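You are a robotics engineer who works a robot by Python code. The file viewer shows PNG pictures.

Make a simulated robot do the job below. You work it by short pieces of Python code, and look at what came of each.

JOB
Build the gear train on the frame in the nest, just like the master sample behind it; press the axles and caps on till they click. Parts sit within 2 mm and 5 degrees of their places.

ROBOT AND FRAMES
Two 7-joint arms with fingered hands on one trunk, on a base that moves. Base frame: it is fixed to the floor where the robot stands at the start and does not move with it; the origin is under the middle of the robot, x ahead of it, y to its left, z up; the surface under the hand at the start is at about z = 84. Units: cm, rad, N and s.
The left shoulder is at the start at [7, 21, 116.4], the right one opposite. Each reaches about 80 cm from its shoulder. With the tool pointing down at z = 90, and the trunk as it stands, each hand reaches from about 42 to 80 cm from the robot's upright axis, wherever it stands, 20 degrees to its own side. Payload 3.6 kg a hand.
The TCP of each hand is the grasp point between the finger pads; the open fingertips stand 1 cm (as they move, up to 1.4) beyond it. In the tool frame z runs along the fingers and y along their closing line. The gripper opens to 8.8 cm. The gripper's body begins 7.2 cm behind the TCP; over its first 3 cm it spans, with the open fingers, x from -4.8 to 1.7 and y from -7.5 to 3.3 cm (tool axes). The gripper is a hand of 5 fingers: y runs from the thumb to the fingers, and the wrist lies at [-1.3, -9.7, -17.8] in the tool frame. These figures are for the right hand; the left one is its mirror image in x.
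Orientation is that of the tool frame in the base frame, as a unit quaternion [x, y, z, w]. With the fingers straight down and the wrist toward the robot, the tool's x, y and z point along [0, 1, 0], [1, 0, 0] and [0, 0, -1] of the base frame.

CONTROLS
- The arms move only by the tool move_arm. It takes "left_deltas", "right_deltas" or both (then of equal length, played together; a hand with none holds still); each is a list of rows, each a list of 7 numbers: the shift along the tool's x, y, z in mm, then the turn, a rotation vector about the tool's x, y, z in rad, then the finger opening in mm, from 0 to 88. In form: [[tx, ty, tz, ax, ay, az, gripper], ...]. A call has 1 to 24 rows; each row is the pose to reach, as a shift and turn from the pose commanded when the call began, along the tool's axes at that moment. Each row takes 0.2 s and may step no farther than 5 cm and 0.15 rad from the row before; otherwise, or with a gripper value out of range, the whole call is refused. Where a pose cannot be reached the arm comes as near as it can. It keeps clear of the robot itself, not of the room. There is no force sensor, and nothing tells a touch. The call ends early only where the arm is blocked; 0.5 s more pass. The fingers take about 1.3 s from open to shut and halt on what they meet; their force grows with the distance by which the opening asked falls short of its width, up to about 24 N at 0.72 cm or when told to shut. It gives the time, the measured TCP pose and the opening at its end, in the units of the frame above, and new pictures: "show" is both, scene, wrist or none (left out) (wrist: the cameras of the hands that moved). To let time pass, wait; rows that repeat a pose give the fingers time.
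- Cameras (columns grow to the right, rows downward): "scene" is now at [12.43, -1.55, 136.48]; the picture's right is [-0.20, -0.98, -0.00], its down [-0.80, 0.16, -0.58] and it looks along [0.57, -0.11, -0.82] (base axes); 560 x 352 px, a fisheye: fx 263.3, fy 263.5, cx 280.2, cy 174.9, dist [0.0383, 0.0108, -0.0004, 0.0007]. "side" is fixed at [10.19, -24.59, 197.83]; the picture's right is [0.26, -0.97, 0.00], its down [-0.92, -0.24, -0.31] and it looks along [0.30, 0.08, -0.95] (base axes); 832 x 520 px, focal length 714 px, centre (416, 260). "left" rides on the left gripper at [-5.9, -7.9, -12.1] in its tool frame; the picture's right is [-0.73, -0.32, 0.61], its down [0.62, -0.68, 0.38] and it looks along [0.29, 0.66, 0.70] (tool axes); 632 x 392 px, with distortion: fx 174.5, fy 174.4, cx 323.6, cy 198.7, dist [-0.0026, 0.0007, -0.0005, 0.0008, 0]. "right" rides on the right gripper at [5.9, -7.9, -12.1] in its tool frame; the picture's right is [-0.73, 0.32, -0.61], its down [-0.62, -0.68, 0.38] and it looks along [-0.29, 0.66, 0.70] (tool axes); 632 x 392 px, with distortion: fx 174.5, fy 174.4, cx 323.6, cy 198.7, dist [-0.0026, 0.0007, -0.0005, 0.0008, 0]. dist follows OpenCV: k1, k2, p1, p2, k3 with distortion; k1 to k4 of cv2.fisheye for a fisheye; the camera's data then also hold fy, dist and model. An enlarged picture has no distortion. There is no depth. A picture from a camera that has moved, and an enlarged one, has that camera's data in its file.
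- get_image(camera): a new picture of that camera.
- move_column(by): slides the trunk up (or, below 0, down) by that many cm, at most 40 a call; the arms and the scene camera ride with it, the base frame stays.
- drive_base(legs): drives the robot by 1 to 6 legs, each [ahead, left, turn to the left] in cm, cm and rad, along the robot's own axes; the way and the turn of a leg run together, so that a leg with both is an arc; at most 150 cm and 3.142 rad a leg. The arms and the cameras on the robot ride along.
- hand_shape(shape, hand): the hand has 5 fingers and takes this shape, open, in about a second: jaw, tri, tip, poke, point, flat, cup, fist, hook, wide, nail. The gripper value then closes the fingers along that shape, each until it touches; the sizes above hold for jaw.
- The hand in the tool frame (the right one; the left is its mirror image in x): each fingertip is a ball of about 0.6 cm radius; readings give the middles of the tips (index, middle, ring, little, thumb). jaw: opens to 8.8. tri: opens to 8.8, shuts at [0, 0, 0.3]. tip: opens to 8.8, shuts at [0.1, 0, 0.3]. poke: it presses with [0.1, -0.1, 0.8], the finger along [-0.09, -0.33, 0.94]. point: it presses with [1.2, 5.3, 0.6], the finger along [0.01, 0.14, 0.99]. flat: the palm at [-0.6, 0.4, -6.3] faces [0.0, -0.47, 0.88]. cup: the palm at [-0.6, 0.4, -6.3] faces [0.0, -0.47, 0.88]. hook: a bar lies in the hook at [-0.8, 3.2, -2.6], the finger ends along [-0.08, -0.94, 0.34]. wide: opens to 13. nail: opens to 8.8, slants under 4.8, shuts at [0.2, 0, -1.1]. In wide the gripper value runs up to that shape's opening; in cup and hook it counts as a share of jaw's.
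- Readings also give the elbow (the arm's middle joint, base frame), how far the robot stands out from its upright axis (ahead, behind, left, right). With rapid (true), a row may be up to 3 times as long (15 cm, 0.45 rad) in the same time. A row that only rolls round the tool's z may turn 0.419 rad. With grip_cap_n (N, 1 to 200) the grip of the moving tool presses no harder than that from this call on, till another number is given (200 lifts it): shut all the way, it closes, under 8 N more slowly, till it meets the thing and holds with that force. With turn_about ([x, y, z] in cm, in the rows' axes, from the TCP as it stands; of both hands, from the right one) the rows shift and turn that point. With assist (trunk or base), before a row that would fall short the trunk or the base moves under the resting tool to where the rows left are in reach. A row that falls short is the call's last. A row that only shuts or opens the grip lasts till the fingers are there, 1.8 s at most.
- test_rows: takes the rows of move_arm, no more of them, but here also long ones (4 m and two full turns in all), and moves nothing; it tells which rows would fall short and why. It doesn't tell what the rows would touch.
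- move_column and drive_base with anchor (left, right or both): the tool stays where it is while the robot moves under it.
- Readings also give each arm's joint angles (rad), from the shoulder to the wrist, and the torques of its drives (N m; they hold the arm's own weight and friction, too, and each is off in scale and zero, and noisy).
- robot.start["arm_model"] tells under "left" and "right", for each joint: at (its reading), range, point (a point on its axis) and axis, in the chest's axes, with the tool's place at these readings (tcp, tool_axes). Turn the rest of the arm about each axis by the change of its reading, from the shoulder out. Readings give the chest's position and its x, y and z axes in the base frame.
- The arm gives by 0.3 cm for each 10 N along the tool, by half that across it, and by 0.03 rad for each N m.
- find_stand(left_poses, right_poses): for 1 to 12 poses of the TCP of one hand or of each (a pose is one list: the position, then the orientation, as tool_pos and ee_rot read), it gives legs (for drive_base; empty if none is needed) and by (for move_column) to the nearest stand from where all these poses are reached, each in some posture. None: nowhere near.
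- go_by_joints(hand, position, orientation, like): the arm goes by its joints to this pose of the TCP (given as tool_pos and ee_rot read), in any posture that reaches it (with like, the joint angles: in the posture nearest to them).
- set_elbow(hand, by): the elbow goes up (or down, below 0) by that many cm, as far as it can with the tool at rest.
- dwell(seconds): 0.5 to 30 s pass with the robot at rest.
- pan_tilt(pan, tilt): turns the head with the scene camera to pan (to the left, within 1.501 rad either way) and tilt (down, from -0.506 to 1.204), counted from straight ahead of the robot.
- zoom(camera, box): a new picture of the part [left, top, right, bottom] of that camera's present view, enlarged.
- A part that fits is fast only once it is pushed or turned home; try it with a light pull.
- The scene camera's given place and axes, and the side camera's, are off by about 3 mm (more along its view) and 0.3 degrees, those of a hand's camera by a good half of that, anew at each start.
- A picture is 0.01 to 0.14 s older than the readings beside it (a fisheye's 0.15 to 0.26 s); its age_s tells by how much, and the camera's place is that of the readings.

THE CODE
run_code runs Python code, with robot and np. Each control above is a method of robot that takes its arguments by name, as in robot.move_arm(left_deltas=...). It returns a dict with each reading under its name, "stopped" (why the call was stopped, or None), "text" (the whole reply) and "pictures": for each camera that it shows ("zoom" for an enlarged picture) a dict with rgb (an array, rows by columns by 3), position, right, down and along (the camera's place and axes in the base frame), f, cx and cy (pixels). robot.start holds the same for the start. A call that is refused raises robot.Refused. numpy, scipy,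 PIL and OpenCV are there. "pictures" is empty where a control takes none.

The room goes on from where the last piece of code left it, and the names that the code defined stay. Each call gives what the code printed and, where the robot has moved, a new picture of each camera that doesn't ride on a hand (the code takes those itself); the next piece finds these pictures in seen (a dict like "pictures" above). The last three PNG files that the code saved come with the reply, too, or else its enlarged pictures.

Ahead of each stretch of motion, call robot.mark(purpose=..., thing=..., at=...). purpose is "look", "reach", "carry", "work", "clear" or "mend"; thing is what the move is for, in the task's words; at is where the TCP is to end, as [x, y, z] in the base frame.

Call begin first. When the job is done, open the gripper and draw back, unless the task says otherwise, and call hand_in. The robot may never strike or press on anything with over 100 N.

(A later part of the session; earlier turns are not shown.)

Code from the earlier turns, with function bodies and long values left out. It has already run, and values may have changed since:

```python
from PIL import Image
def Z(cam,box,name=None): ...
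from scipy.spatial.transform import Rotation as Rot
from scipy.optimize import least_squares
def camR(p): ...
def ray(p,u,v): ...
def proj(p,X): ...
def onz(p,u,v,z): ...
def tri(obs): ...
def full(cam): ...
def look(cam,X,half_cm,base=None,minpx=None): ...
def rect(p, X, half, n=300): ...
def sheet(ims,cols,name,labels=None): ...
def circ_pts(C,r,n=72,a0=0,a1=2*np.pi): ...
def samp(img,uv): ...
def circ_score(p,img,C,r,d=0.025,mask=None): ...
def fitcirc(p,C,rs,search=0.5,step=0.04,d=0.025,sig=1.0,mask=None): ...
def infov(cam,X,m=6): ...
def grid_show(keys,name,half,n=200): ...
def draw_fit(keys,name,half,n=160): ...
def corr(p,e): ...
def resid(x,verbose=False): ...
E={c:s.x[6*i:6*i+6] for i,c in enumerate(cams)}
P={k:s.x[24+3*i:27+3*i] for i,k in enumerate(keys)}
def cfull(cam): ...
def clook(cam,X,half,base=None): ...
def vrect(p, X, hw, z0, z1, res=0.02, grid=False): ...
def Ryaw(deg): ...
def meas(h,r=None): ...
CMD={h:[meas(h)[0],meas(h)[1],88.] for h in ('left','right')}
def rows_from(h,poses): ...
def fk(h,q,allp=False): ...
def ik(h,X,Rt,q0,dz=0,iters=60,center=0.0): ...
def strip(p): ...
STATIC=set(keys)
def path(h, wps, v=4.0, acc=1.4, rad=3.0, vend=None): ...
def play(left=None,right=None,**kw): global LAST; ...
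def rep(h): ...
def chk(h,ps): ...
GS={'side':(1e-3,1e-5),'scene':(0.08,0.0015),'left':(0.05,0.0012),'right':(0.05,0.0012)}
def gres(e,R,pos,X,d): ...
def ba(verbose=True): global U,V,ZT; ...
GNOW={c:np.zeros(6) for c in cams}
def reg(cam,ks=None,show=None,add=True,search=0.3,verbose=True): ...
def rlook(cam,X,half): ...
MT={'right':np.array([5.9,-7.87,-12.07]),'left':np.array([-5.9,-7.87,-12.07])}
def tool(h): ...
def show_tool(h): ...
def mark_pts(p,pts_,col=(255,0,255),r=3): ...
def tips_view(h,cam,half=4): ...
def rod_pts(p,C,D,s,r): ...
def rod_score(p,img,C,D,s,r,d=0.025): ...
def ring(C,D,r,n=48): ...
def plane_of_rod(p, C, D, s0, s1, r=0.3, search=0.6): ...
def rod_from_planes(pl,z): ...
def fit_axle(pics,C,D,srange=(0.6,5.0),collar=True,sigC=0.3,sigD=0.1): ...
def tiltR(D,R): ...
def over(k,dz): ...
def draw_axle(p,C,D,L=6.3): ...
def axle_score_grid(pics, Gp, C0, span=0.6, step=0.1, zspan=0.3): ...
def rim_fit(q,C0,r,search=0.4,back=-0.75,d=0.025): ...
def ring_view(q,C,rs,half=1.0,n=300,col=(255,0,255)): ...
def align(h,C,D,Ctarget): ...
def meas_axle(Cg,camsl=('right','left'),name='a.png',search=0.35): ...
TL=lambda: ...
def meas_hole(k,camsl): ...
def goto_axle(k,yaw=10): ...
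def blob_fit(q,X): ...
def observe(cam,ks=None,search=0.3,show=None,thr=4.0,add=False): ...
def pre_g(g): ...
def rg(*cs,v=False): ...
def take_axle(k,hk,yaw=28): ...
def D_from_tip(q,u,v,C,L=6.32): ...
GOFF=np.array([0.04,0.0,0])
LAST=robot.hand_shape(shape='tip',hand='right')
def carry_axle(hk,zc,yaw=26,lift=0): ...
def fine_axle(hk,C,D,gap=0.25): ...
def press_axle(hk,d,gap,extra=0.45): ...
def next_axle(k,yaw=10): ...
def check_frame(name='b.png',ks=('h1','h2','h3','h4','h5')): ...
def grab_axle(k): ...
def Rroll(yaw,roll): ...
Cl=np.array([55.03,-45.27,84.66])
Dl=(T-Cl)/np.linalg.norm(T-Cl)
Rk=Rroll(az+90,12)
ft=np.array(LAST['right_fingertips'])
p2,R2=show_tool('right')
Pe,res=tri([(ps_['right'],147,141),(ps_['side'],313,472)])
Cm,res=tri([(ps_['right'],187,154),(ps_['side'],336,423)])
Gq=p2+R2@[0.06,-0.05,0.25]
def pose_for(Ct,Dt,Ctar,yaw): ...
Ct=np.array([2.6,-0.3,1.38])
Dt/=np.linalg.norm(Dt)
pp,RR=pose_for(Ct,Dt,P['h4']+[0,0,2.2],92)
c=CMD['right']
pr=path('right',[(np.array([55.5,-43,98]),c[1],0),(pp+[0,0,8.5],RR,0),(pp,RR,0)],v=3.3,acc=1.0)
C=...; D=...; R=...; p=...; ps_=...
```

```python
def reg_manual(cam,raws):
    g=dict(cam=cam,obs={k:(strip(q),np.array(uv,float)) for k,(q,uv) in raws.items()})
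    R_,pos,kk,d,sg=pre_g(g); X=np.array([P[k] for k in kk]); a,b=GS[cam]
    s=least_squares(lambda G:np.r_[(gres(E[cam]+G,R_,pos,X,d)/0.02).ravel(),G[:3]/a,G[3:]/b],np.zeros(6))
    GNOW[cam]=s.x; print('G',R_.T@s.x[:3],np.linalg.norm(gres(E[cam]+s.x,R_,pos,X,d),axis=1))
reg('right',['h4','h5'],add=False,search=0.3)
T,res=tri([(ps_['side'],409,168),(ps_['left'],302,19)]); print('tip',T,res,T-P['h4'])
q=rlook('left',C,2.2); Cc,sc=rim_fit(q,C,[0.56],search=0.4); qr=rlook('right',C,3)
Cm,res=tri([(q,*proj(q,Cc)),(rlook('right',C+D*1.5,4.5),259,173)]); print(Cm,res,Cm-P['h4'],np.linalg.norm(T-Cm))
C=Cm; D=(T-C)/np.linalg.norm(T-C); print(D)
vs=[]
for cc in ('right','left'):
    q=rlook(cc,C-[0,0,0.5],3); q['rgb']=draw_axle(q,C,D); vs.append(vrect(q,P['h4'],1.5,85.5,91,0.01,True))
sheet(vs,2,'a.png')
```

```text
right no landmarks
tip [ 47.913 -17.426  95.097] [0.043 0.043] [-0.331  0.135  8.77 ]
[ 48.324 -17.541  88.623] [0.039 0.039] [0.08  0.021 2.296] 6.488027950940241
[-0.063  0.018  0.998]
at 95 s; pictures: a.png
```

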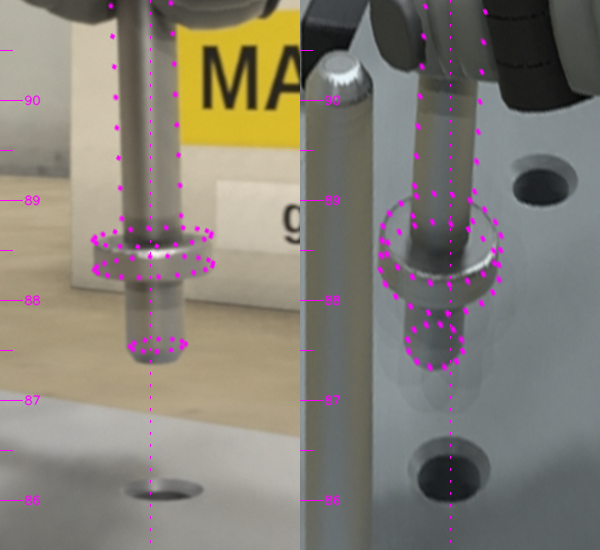

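```python
C=P['h4']+[0.053,0.15,2.43]; D=np.array([-0.06,0.008,1]); D/=np.linalg.norm(D)
Ctar=P['h4']+[0,0,1.15+0.3]
pc,Rc=align('right',C,D,Ctar)
pr=path('right',[(pc,Rc,0)],v=1.0,acc=0.8)
play(right=pr+pr[-1:]); rg('left'); GNOW['right']=np.zeros(6)
def hole_views(hk,name='a.png',camsl=('right','left'),z1=90.5):
    vs=[vrect(rlook(cc,P[hk]+[0,0,1.5],3),P[hk],1.5,85.5,z1,0.0075,True) for cc in camsl]; sheet(vs,len(vs),name)
hole_views('h4')
```

```text
right t 96.6 pos [ 48.02 -17.76  90.49] err [-0.151 -0.039 -0.019] rot err [-0.002 -0.004 -0.002] open 0.54 q [ 1.04  1.02 -1.7   2.33 -0.38 -0.62  0.32] chest z 116.46
at 97 s; pictures: scene, side, a.png
```

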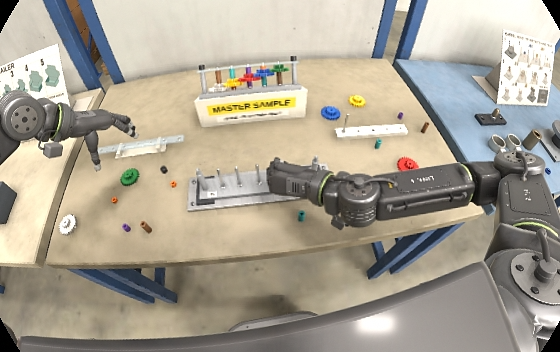

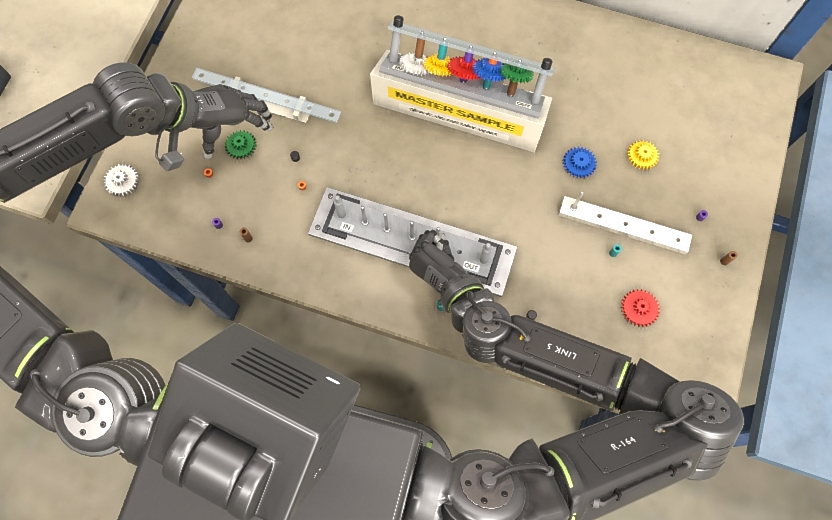

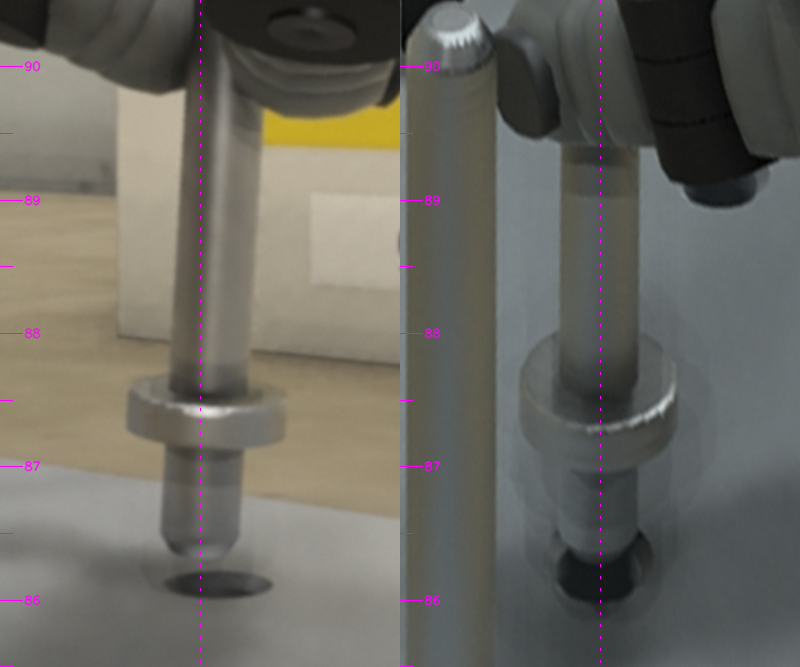

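```python
Pe=P['h4']+[0.014,0.146,0.27]; D=np.array([0.005,-0.05,1]); D/=np.linalg.norm(D)
pc,Rc=align('right',Pe,D,P['h4']+[0,0,0.22])
robot.mark(purpose='work',thing='axle',at=(pc+[0,0,-1.6]).tolist())
tq0=np.array(LAST['right_joint torques'])
pr=path('right',[(pc,Rc,0)],v=1.0,acc=0.8)+[(pc+[0,0,z],Rc,0) for z in (-0.15,-0.45,-0.8,-1.15,-1.55,-1.55)]
play(right=pr); print(LAST['right_fingertips'],np.array(LAST['right_joint torques'])-tq0)
rg('left'); hole_views('h4')
```

```text
right t 98.8 pos [ 48.13 -17.48  89.1 ] err [-0.007  0.188  0.177] rot err [ 0.003 -0.    -0.001] open 0.33 q [ 1.03  0.99 -1.73  2.3  -0.38 -0.64  0.28] chest z 116.47
[[0.06, 0.68, 0.38], [-0.75, -0.3, -4.73], [-2.02, -0.38, -5.41], [-3.16, -0.58, -5.87], [-0.05, -0.71, 0.19]] [-1.04  0.74 -1.51 -1.01  0.54 -0.07  0.06]
at 99 s; pictures: scene, side, a.png
```

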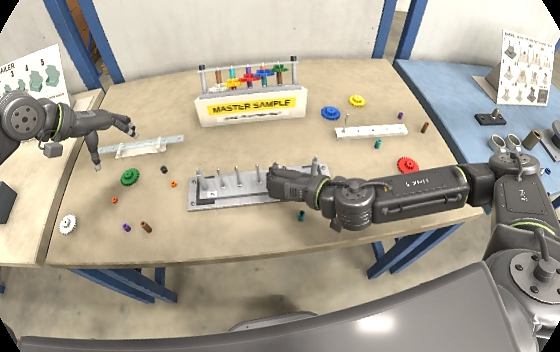

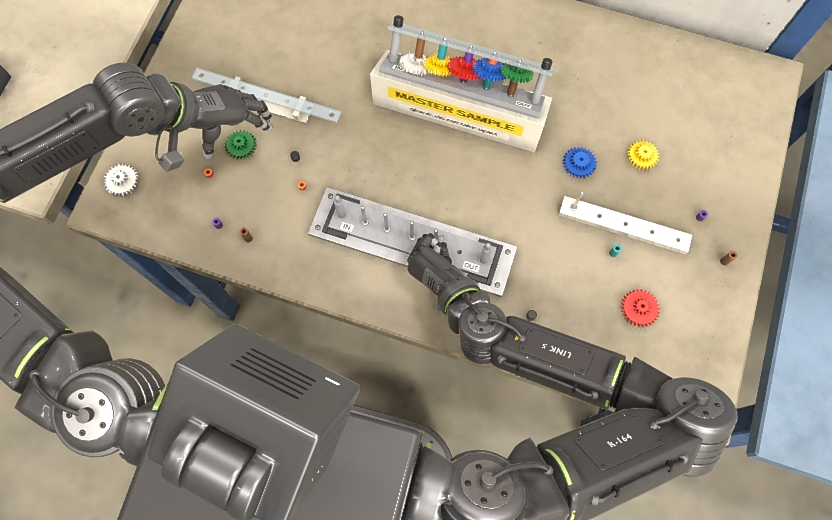

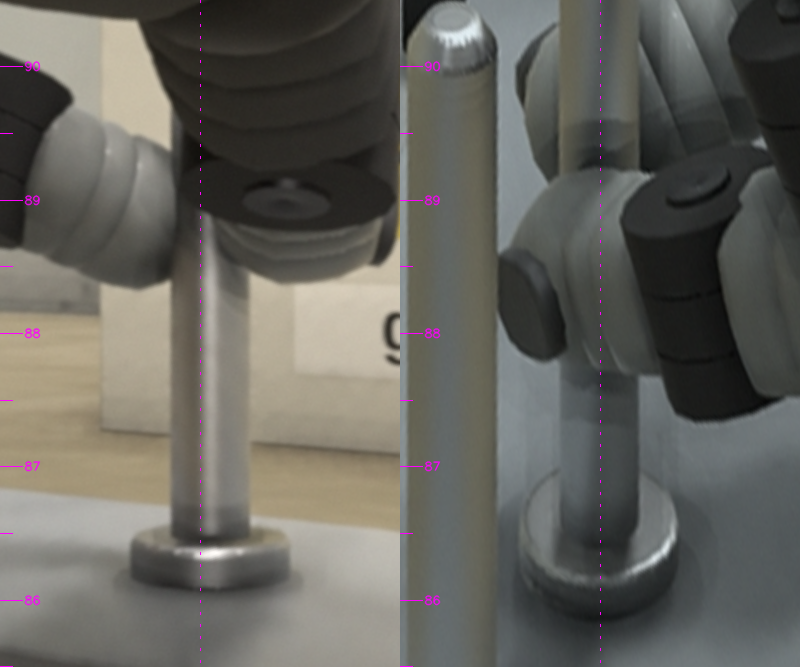

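```python
STATIC.discard('h4'); c=CMD['right']
robot.mark(purpose='clear',thing='axle',at=(c[0]+[-1,0,8]).tolist())
play(right=[(c[0],c[1],20)])
c=CMD['right']; Rg=Ryaw(10); tgt=np.array([P['a1'][0],P['a1'][1],89.75])-Rg@GOFF+[0.04,0.04,0]
pr=path('right',[(c[0]+[-0.8,0,3.0],c[1],22),(c[0]+[0,-1,9.5],Rot.from_matrix(c[1]).as_matrix(),22),(tgt+[-1,1,9],Ryaw(14),22),(tgt+[0,0,4],Rg,22),(tgt,Rg,18)],v=4.2,acc=1.2,rad=3.0)
print(len(pr))
if chk('right',pr):
    robot.mark(purpose='reach',thing='axle',at=tgt.tolist())
    play(right=pr+pr[-1:])
    rg('right',v=True); p,R=show_tool('right')
    print('axle in tool',R.T@(P['a1']+[0,0,3.6]-p))
    Image.fromarray(tips_view('right','right',3.5)).save('a.png')
    check_frame()
```

```text
right t 100.5 pos [ 48.15 -17.64  88.95] err [0.013 0.028 0.027] rot err [ 0.004  0.002 -0.003] open 1.97 q [ 1.03  0.99 -1.73  2.3  -0.38 -0.64  0.28] chest z 116.35
21
right t 105.2 pos [ 60.93 -38.55  89.75] err [-0.045 -0.1    0.   ] rot err [-0.001 -0.002 -0.003] open 2.07 q [ 1.42  1.06 -1.64  1.72  1.07 -0.84  0.68] chest z 115.98
right reg ['a1', 'b3', 'blue', 'puB', 'teB'] G world [ 0.019  0.102 -0.061] [-0.06  -0.016 -0.025] max 0.02
right cam-tool [ 60.962 -38.57   89.819] minus cmd [-0.013 -0.12   0.069] minus reading [ 0.032 -0.02   0.069] rot [-0.002 -0.001 -0.002]
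axle in tool [ 0.125 -0.013  0.386]
at 105 s; pictures: scene, side, a.png, b.png
```

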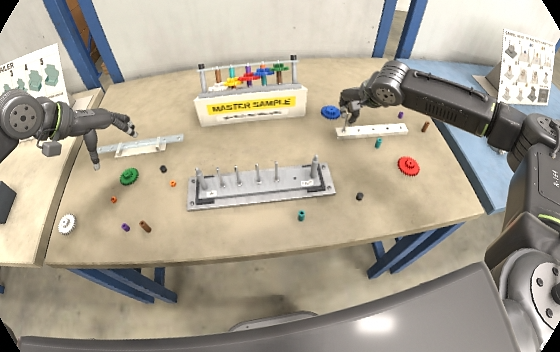

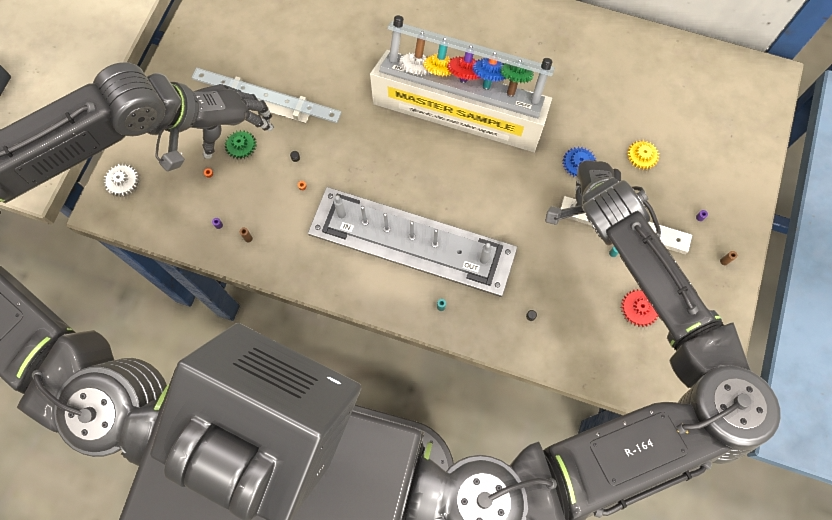

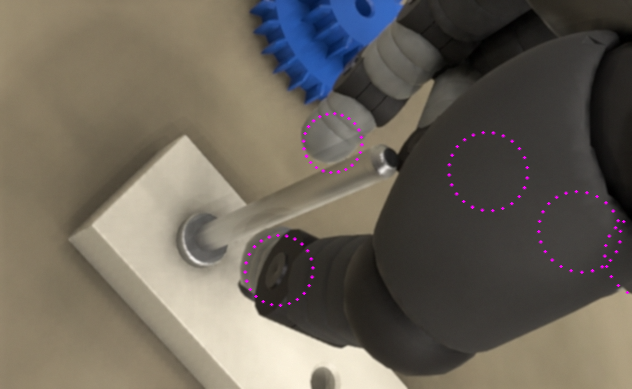

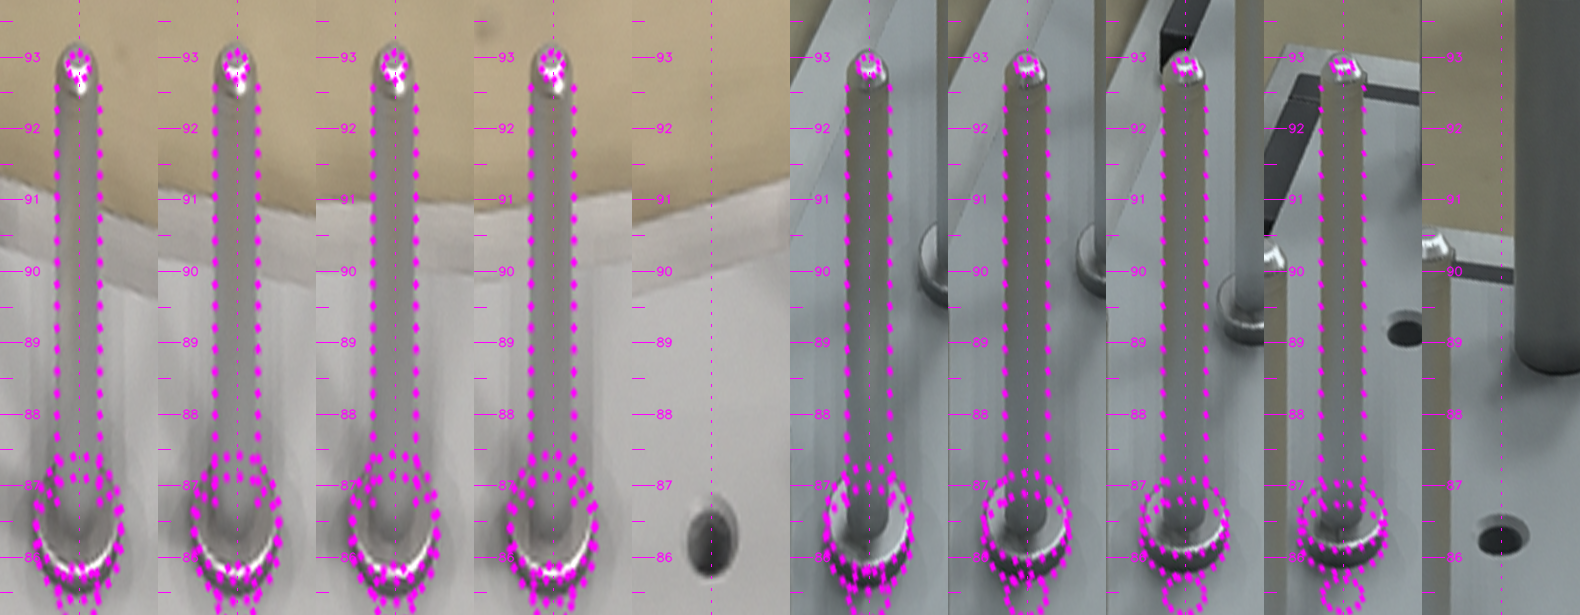

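```python
c=CMD['right']; p,R=tool('right'); zc=p[2]-P['a1'][2]+0.05; d=R@[0.085,0,0]; d[2]=0; STATIC.discard('a1')
play(right=[(c[0]+d,c[1],18)]) 
c=CMD['right']
play(right=[(c[0],c[1],0)],grip_cap_n=5)
ft=np.array(LAST['right_fingertips']); print(ft[[0,4]])
assert 1.2<ft[0,1]-ft[4,1]<1.7
c=CMD['right']; Rp=Ryaw(26); hk='h5'
hov=P[hk]+[0,0,1.15+0.6]-Rp@np.array([0.04,-0.1,zc])+[-0.03,0.05,-0.03]
w=[(c[0]+[0,0,8],c[1],0),(hov+[1.5,0,7.5],Rp,0),(hov+[0,0,3],Rp,0),(hov,Rp,0)]
pr=path('right',w,v=3.6,acc=1.0,rad=3.0); print(len(pr))
if chk('right',pr):
    robot.mark(purpose='carry',thing='axle',at=hov.tolist())
    play(right=pr+pr[-1:])
    print(LAST['right_fingertips'])
    rg('right','left',v=True); p,R=show_tool('right')
    C,D=meas_axle(p+R@[0.04,-0.1,zc],search=0.5); print('collar off',C-P[hk],'pin end off',C-1.05*D-P[hk],'in tool',R.T@(C-p))
    q=rlook('left',C+[0,0,3],4); Image.fromarray(draw_axle(q,C,D)).save('b.png')
```

```text
right t 105.7 pos [ 61.04 -38.36  89.75] err [0.079 0.006 0.   ] rot err [-0.001 -0.002 -0.003] open 2.11 q [ 1.42  1.06 -1.64  1.73  1.06 -0.84  0.69] chest z 115.98
right t 107.5 pos [ 61.03 -38.35  89.75] err [0.069 0.016 0.   ] rot err [-0.001 -0.002 -0.003] open 0.51 q [ 1.42  1.06 -1.64  1.73  1.06 -0.84  0.69] chest z 115.98
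[[ 0.07  0.75  0.34]
 [ 0.05 -0.83  0.26]]
13
right t 110.9 pos [ 47.92 -21.63  92.12] err [-0.138  0.064  0.038] rot err [-0.001 -0.002 -0.003] open 0.0 q [ 1.41  0.94 -1.64  2.27  0.81 -1.1   1.05] chest z 116.59
[[0.08, 0.3, 0.36], [-0.72, -0.23, -4.73], [-2.11, -0.56, -5.26], [-3.1, -0.61, -5.78], [-0.05, -0.47, 0.17]]
right reg ['b3', 'b4', 'capA', 'teA', 'teB'] G world [ 0.054 -0.111 -0.078] [-0.043  0.002 -0.083] max 0.019
left reg ['b1', 'b2', 'brA', 'capA', 'orA', 'orB', 'puA', 'teA'] G world [-0.015 -0.098  0.035] [-0.103  0.021  0.165] max 0.026
right cam-tool [ 47.995 -21.692  92.115] minus cmd [-0.063  0.003  0.032] minus reading [ 0.075 -0.062 -0.005] rot [-0.003 -0.001 -0.004]
collar [ 47.761 -21.671  88.201] res [0.497 0.497] D [0.133 0.228 0.964] [np.float64(-0.225), np.float64(-0.2)]
collar off [-0.22   0.081  1.875] pin end off [-0.359 -0.159  0.862] in tool [ 0.132 -0.199  3.913]
at 111 s; pictures: scene, side, a.png, b.png
```

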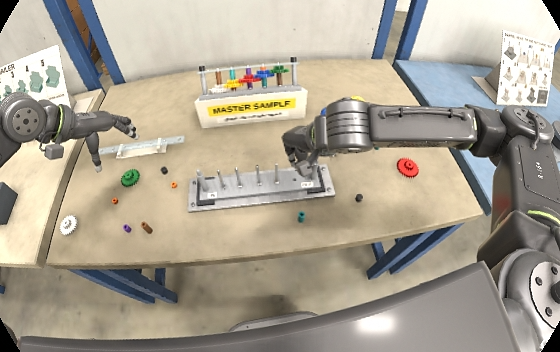

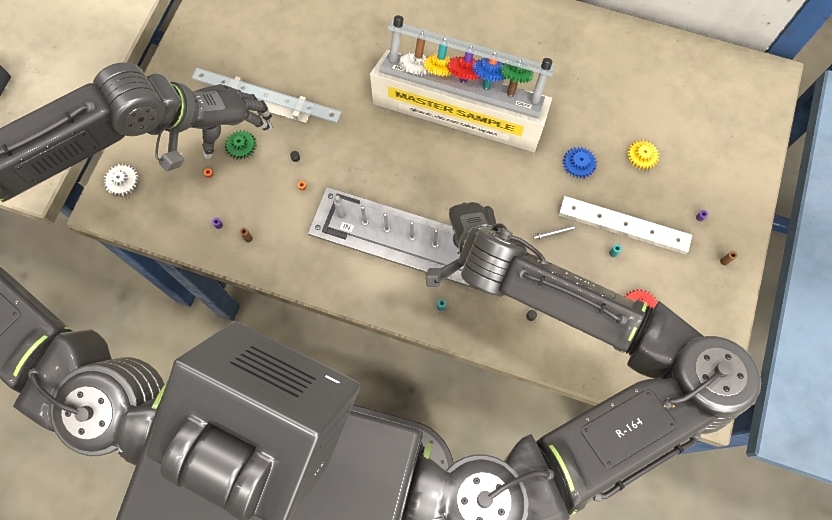

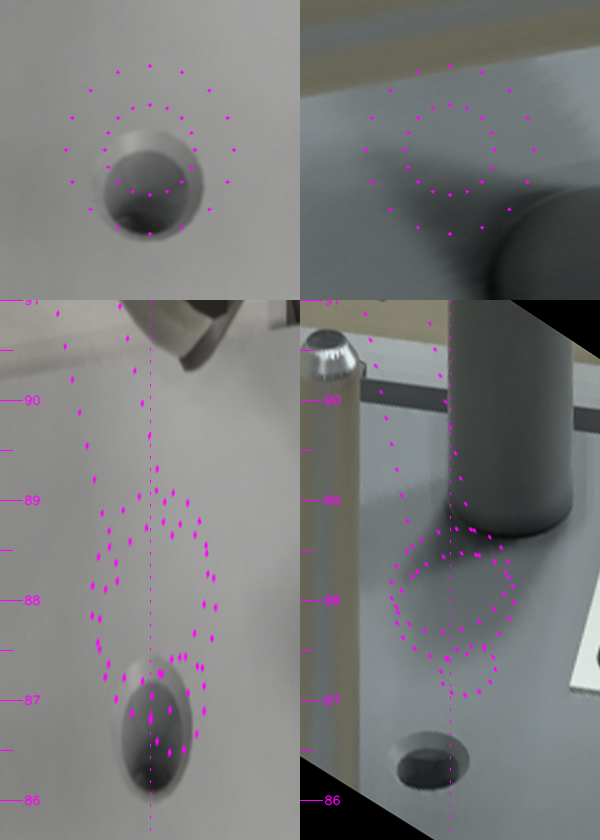

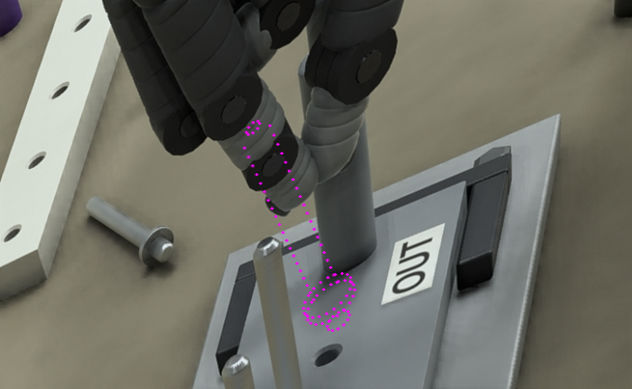

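```python
rg('scene')
X=onz(corr(full('side'),E['side']),555,232,84.5); print(X)
ps_={cc:rlook(cc,X,4.5) for cc in ('side','scene','left','right')}
sheet([ps_[cc]['rgb'] for cc in ps_],2,'a.png',list(ps_))
```

```text
[ 56.212 -36.399  84.5  ]
at 111 s; pictures: a.png
```

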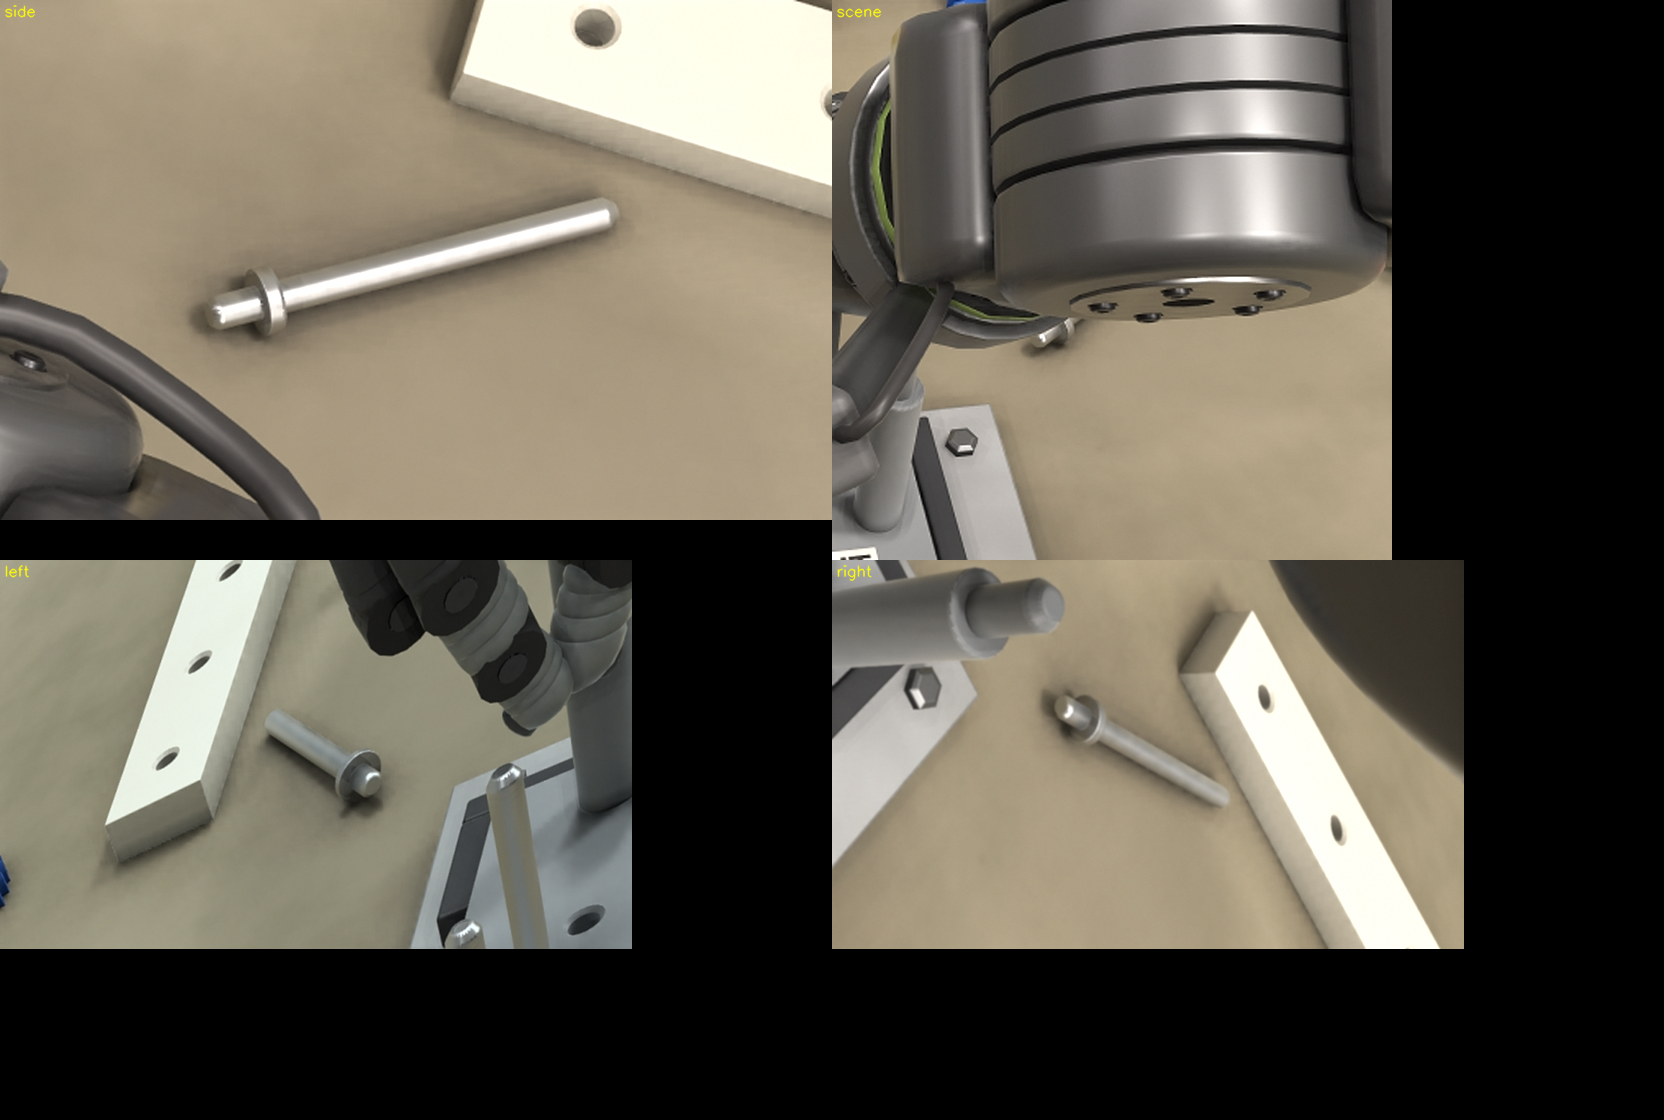

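```python
sdp=ps_['side']
Cl=onz(sdp,274,300,ZT+0.6); T=onz(sdp,617,212,ZT+0.29); Dl=(T-Cl)/np.linalg.norm(T-Cl); print(Cl,T,np.linalg.norm(T-Cl))
Cl,Dl=fit_axle([ps_['side'],ps_['right']],Cl,Dl,(0.5,5.5),sigC=0.05,sigD=0.02); print(Cl,Dl)
az=np.degrees(np.arctan2(Dl[1],Dl[0])); print(az)
sheet([draw_axle(ps_[cc],Cl,Dl) for cc in ('side','right')],2,'a.png')
CH=np.array(LAST['chest position']); CR=np.array(LAST['chest axes']).T
Gp=Cl+Dl*2.0
for roll in (25,35,45):
    Rk=Rroll(az+90,roll); tgt=np.array([Gp[0],Gp[1],ZT+0.6])-Rk@[0.04,-0.04,0.29]; c=CMD['right']
    pr=path('right',[(c[0]+[0,0,5],c[1],16),(tgt+[0,0,11],Rk,16),(tgt,Rk,16)],v=4,acc=1.2)
    print(roll,chk('right',pr),[ (n,(tgt+Rk@t).round(1)) for n,t in dict(midDIP=[-0.75,0.9,-3.3],ringDIP=[-2.1,0.7,-4.0],litDIP=[-3.1,0.5,-4.6],litPIP=[-3.3,2.3,-5.5],side=[-4.8,0,-7.2]).items()])
```

```text
[ 54.765 -34.136  84.694] [ 58.048 -39.635  84.384] 6.4125580432274125
[ 54.808 -34.124  84.684] [ 0.511 -0.858 -0.048]
-59.19712114019517
25 True [('midDIP', array([ 57.8, -37.3,  87.6])), ('ringDIP', array([ 58.4, -38.7,  87.7])), ('litDIP', array([ 58.8, -39.8,  87.8])), ('litPIP', array([ 60.6, -39.3,  88.5])), ('side', array([ 59.7, -42.3,  89.4]))]
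35 True [('midDIP', array([ 58. , -37.7,  87.2])), ('ringDIP', array([ 58.6, -39.1,  87. ])), ('litDIP', array([ 59. , -40.2,  86.9])), ('litPIP', array([ 60.9, -39.8,  87.5])), ('side', array([ 60.1, -42.9,  88.1]))]
45 True [('midDIP', array([ 58.2, -38. ,  86.7])), ('ringDIP', array([ 58.8, -39.4,  86.2])), ('litDIP', array([ 59.2, -40.4,  85.9])), ('litPIP', array([ 61.1, -40.2,  86.4])), ('side', array([ 60.3, -43.3,  86.6]))]
at 111 s; pictures: scene, side, a.png
```

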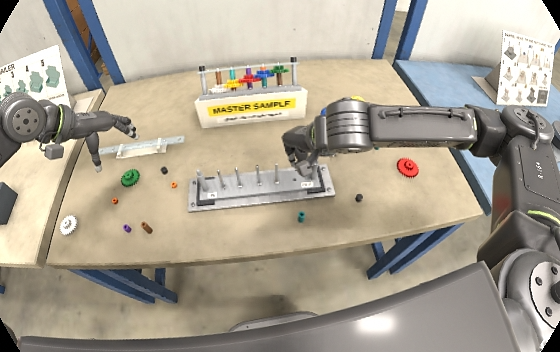

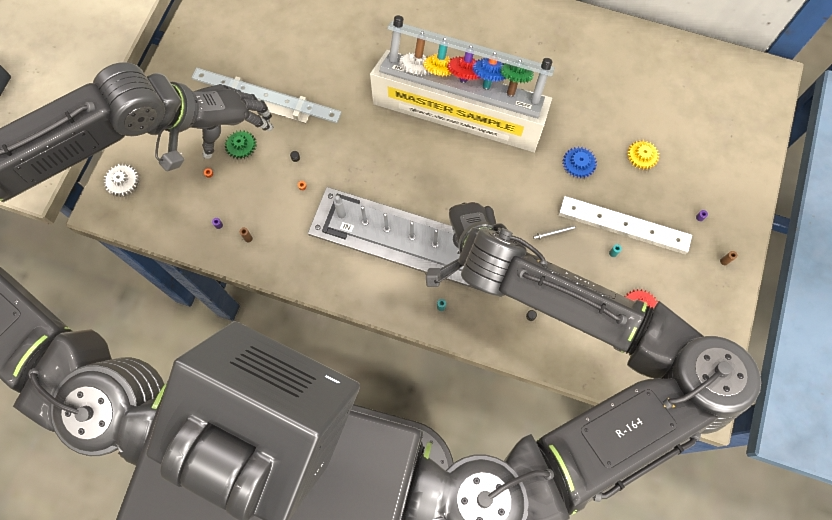

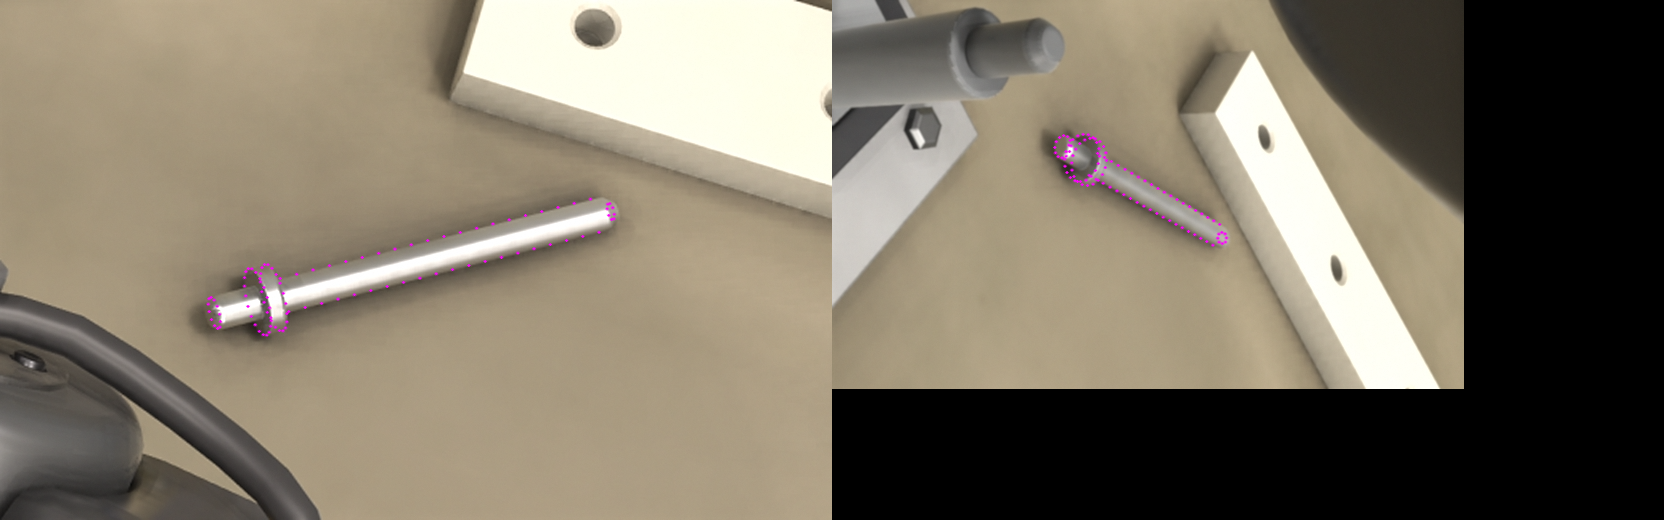

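```python
Gp=Cl+Dl*1.8; Rk=Rroll(az+90,28); tgt=np.array([Gp[0],Gp[1],ZT+0.58])-Rk@[0.04,-0.06,0.29]; c=CMD['right']
pr=path('right',[(c[0]+[0.5,0,5],c[1],16),(tgt+[0,0,10],Rk,16),(tgt+[0,0,1.2],Rk,16)],v=3.5,acc=1.1); print(len(pr),chk('right',pr))
robot.mark(purpose='mend',thing='axle',at=tgt.tolist())
play(right=pr+pr[-1:])
print(LAST['right_fingertips'])
rg('right','scene',v=True); p,R=show_tool('right'); print(p-tgt)
for cc,n in zip(('right','scene','side'),'abc'): Image.fromarray(tips_view('right',cc,4)).save(n+'.png')
```

```text
12 True
right t 113.7 pos [ 55.74 -35.85  86.06] err [-0.128 -0.065 -0.051] rot err [-0.001 -0.001  0.004] open 1.69 q [ 1.17  1.09 -1.48  1.48  2.12 -0.76 -0.36] chest z 116.41
[[0.02, 1.35, 0.24], [-0.69, -0.31, -3.99], [-2.05, -0.62, -4.64], [-3.11, -0.7, -5.14], [0.0, -1.39, 0.23]]
right reg ['b4', 'orB', 'teB'] G world [-0.023  0.035 -0.181] [0.074 0.013 0.067] max 0.026
scene reg ['b1', 'b2', 'b3', 'b4', 'blue', 'brA', 'capA', 'capB', 'green', 'orA', 'orB', 'puA', 'red', 'teA', 'teB', 'white', 'yellow'] G world [-0.001 -0.058 -0.015] [ 0.057  0.011 -0.01 ] max 0.011
right cam-tool [ 55.756 -35.847  86.058] minus cmd [-0.112 -0.062 -0.054] minus reading [ 0.016  0.003 -0.002] rot [-0.     0.     0.005]
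[-0.112 -0.062  1.146]
at 114 s; pictures: scene, side, a.png, b.png, c.png
```

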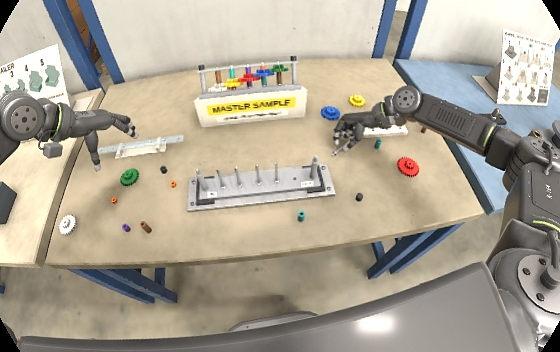

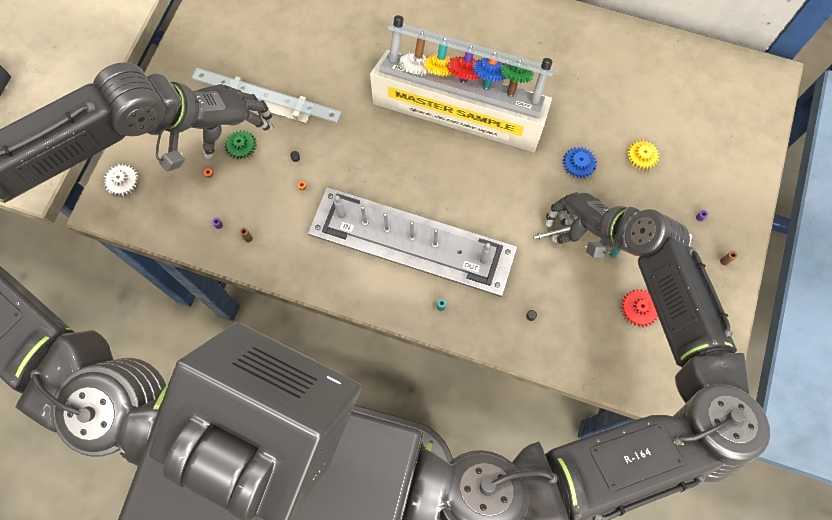

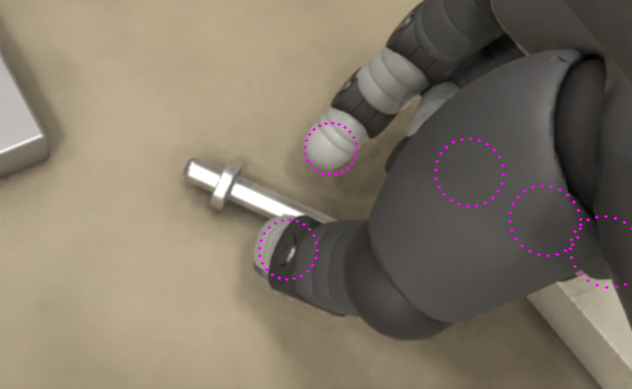

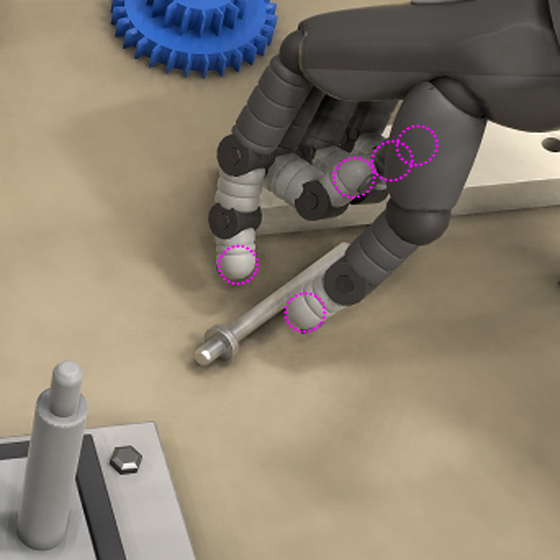

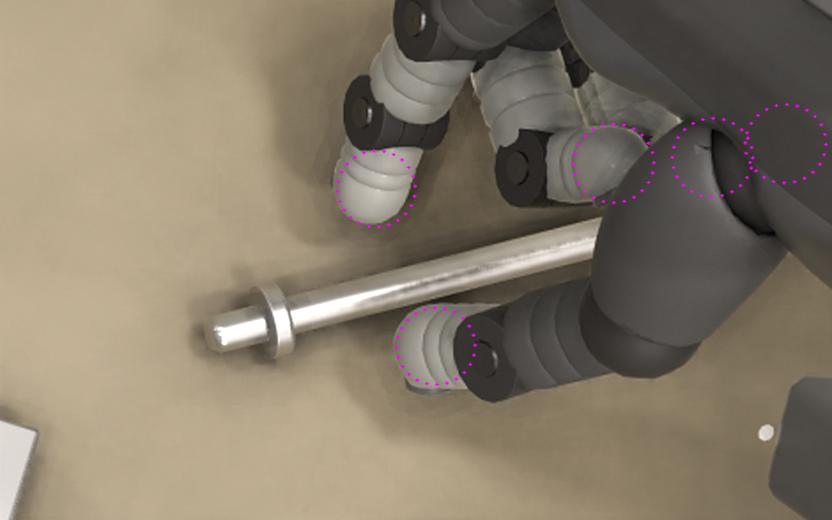

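```python
c=CMD['right']; off=p-c[0]; g=tgt-off-[0,0,0.04]
pr=path('right',[(g,Rk,16)],v=0.6,acc=0.5)
play(right=pr+pr[-1:]); rg('right'); p,R=show_tool('right'); print('rod in tool',R.T@(Gp-p),'ball heights',[(p+R@t)[2]-ZT for t in np.array(LAST['right_fingertips'])[[0,4]]])
play(right=[(g,Rk,0)],grip_cap_n=4); print(LAST['right_fingertips'])
rg('right','scene'); p,R=show_tool('right')
for cc,n in zip(('right','scene','side'),'abc'): Image.fromarray(draw_axle(rlook(cc,Gp,3.2),Cl,Dl)).save(n+'.png')
```

```text
right t 115.1 pos [ 55.91 -35.75  85.01] err [-0.07  -0.027  0.085] rot err [-0.001  0.002  0.003] open 1.73 q [ 1.14  1.07 -1.48  1.46  2.12 -0.75 -0.38] chest z 116.41
right cam-tool [ 55.898 -35.776  84.943] minus cmd [-0.083 -0.053  0.017] minus reading [-0.012 -0.026 -0.067] rot [-0.004  0.002  0.004]
rod in tool [-0.003 -0.088  0.389] ball heights [np.float64(0.6403362070227985), np.float64(0.6504068430630525)]
right t 116.2 pos [ 55.93 -35.73  85.03] err [-0.05  -0.007  0.105] rot err [-0.001 -0.001  0.004] open 0.0 q [ 1.14  1.07 -1.48  1.46  2.12 -0.75 -0.38] chest z 116.41
[[0.16, 0.41, 0.43], [-0.69, -0.31, -3.99], [-2.05, -0.62, -4.64], [-3.11, -0.7, -5.14], [0.18, -0.88, 0.31]]
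right cam-tool [ 55.913 -35.763  84.974] minus cmd [-0.067 -0.041  0.048] minus reading [-0.017 -0.033 -0.056] rot [-0.004  0.002  0.004]
at 116 s; pictures: scene, side, a.png, b.png, c.png
```

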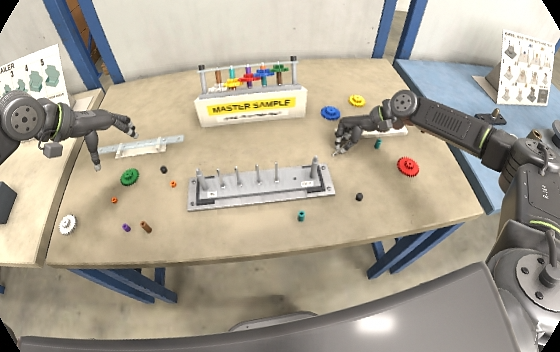

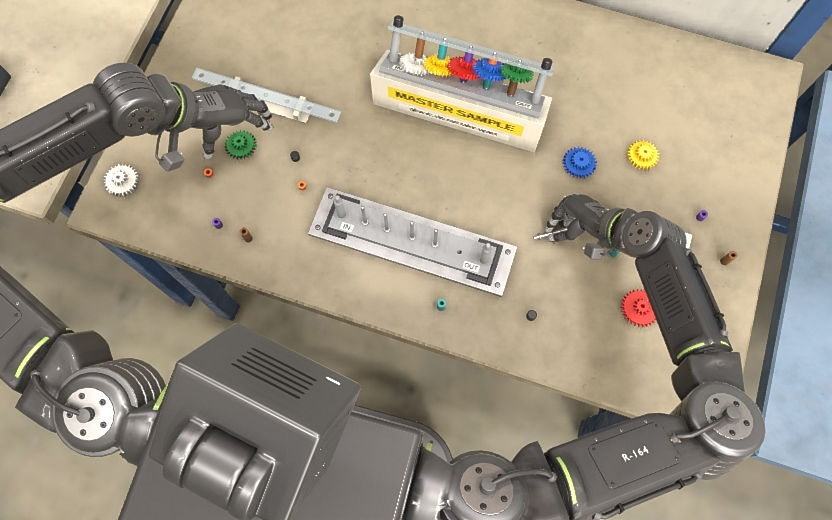

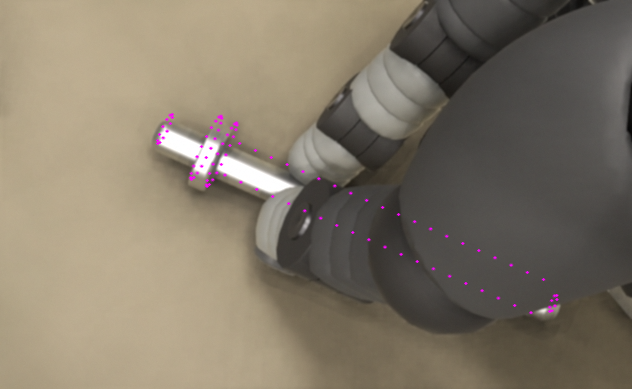

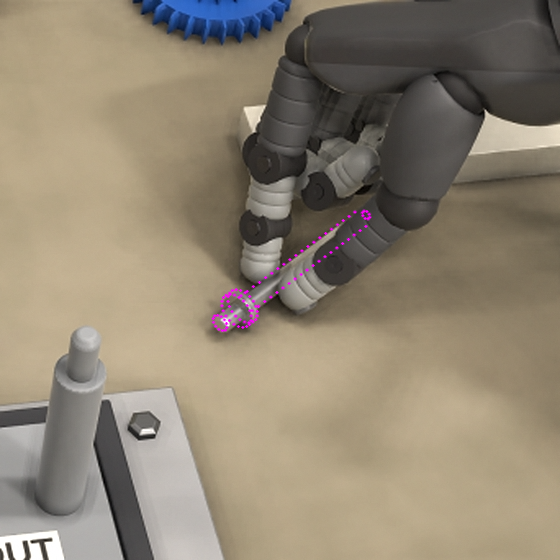

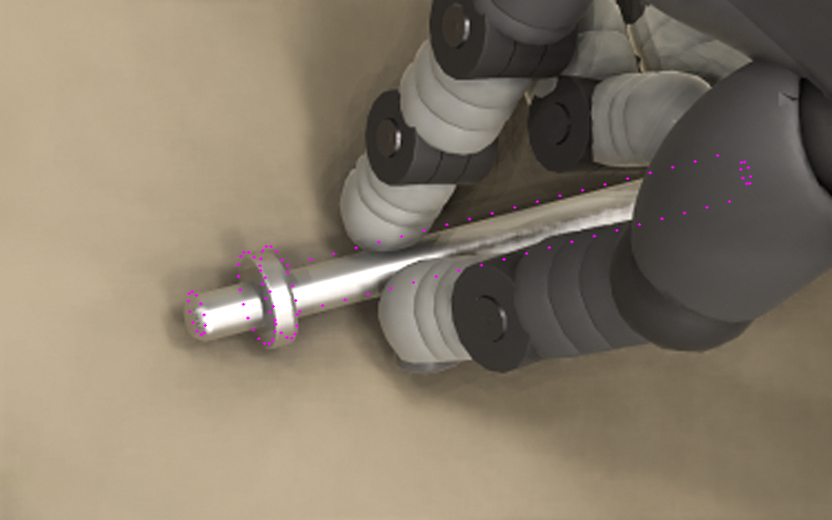

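```python
c=CMD['right']
play(right=[(c[0]+[0,0,z],Rk,0) for z in (0.3,0.9,1.5,1.5,1.5,1.5)]); print(LAST['right_fingertips'])
rg('right','scene'); p2,R2=show_tool('right')
Ct=R.T@(Cl-p)+[0,-0.1,0]; Dt=R.T@Dl
ps_={cc:rlook(cc,p2,3.5) for cc in ('right','scene','side')}
for cc,n in zip(ps_,'abc'): Image.fromarray(draw_axle(ps_[cc],p2+R2@Ct,R2@Dt)).save(n+'.png')
```

```text
right t 118.0 pos [ 56.01 -35.73  86.45] err [ 0.03  -0.007  0.025] rot err [-0.001 -0.001  0.004] open 0.0 q [ 1.17  1.09 -1.47  1.49  2.1  -0.77 -0.35] chest z 116.41
[[0.18, 0.09, 0.29], [-0.66, -0.32, -4.12], [-2.03, -0.57, -4.8], [-3.13, -0.61, -5.27], [-0.1, -0.47, 0.37]]
right cam-tool [ 55.948 -35.724  86.366] minus cmd [-0.033 -0.001 -0.059] minus reading [-0.062  0.006 -0.084] rot [-0.003  0.002  0.005]
at 123 s; pictures: scene, side, a.png, b.png, c.png
```

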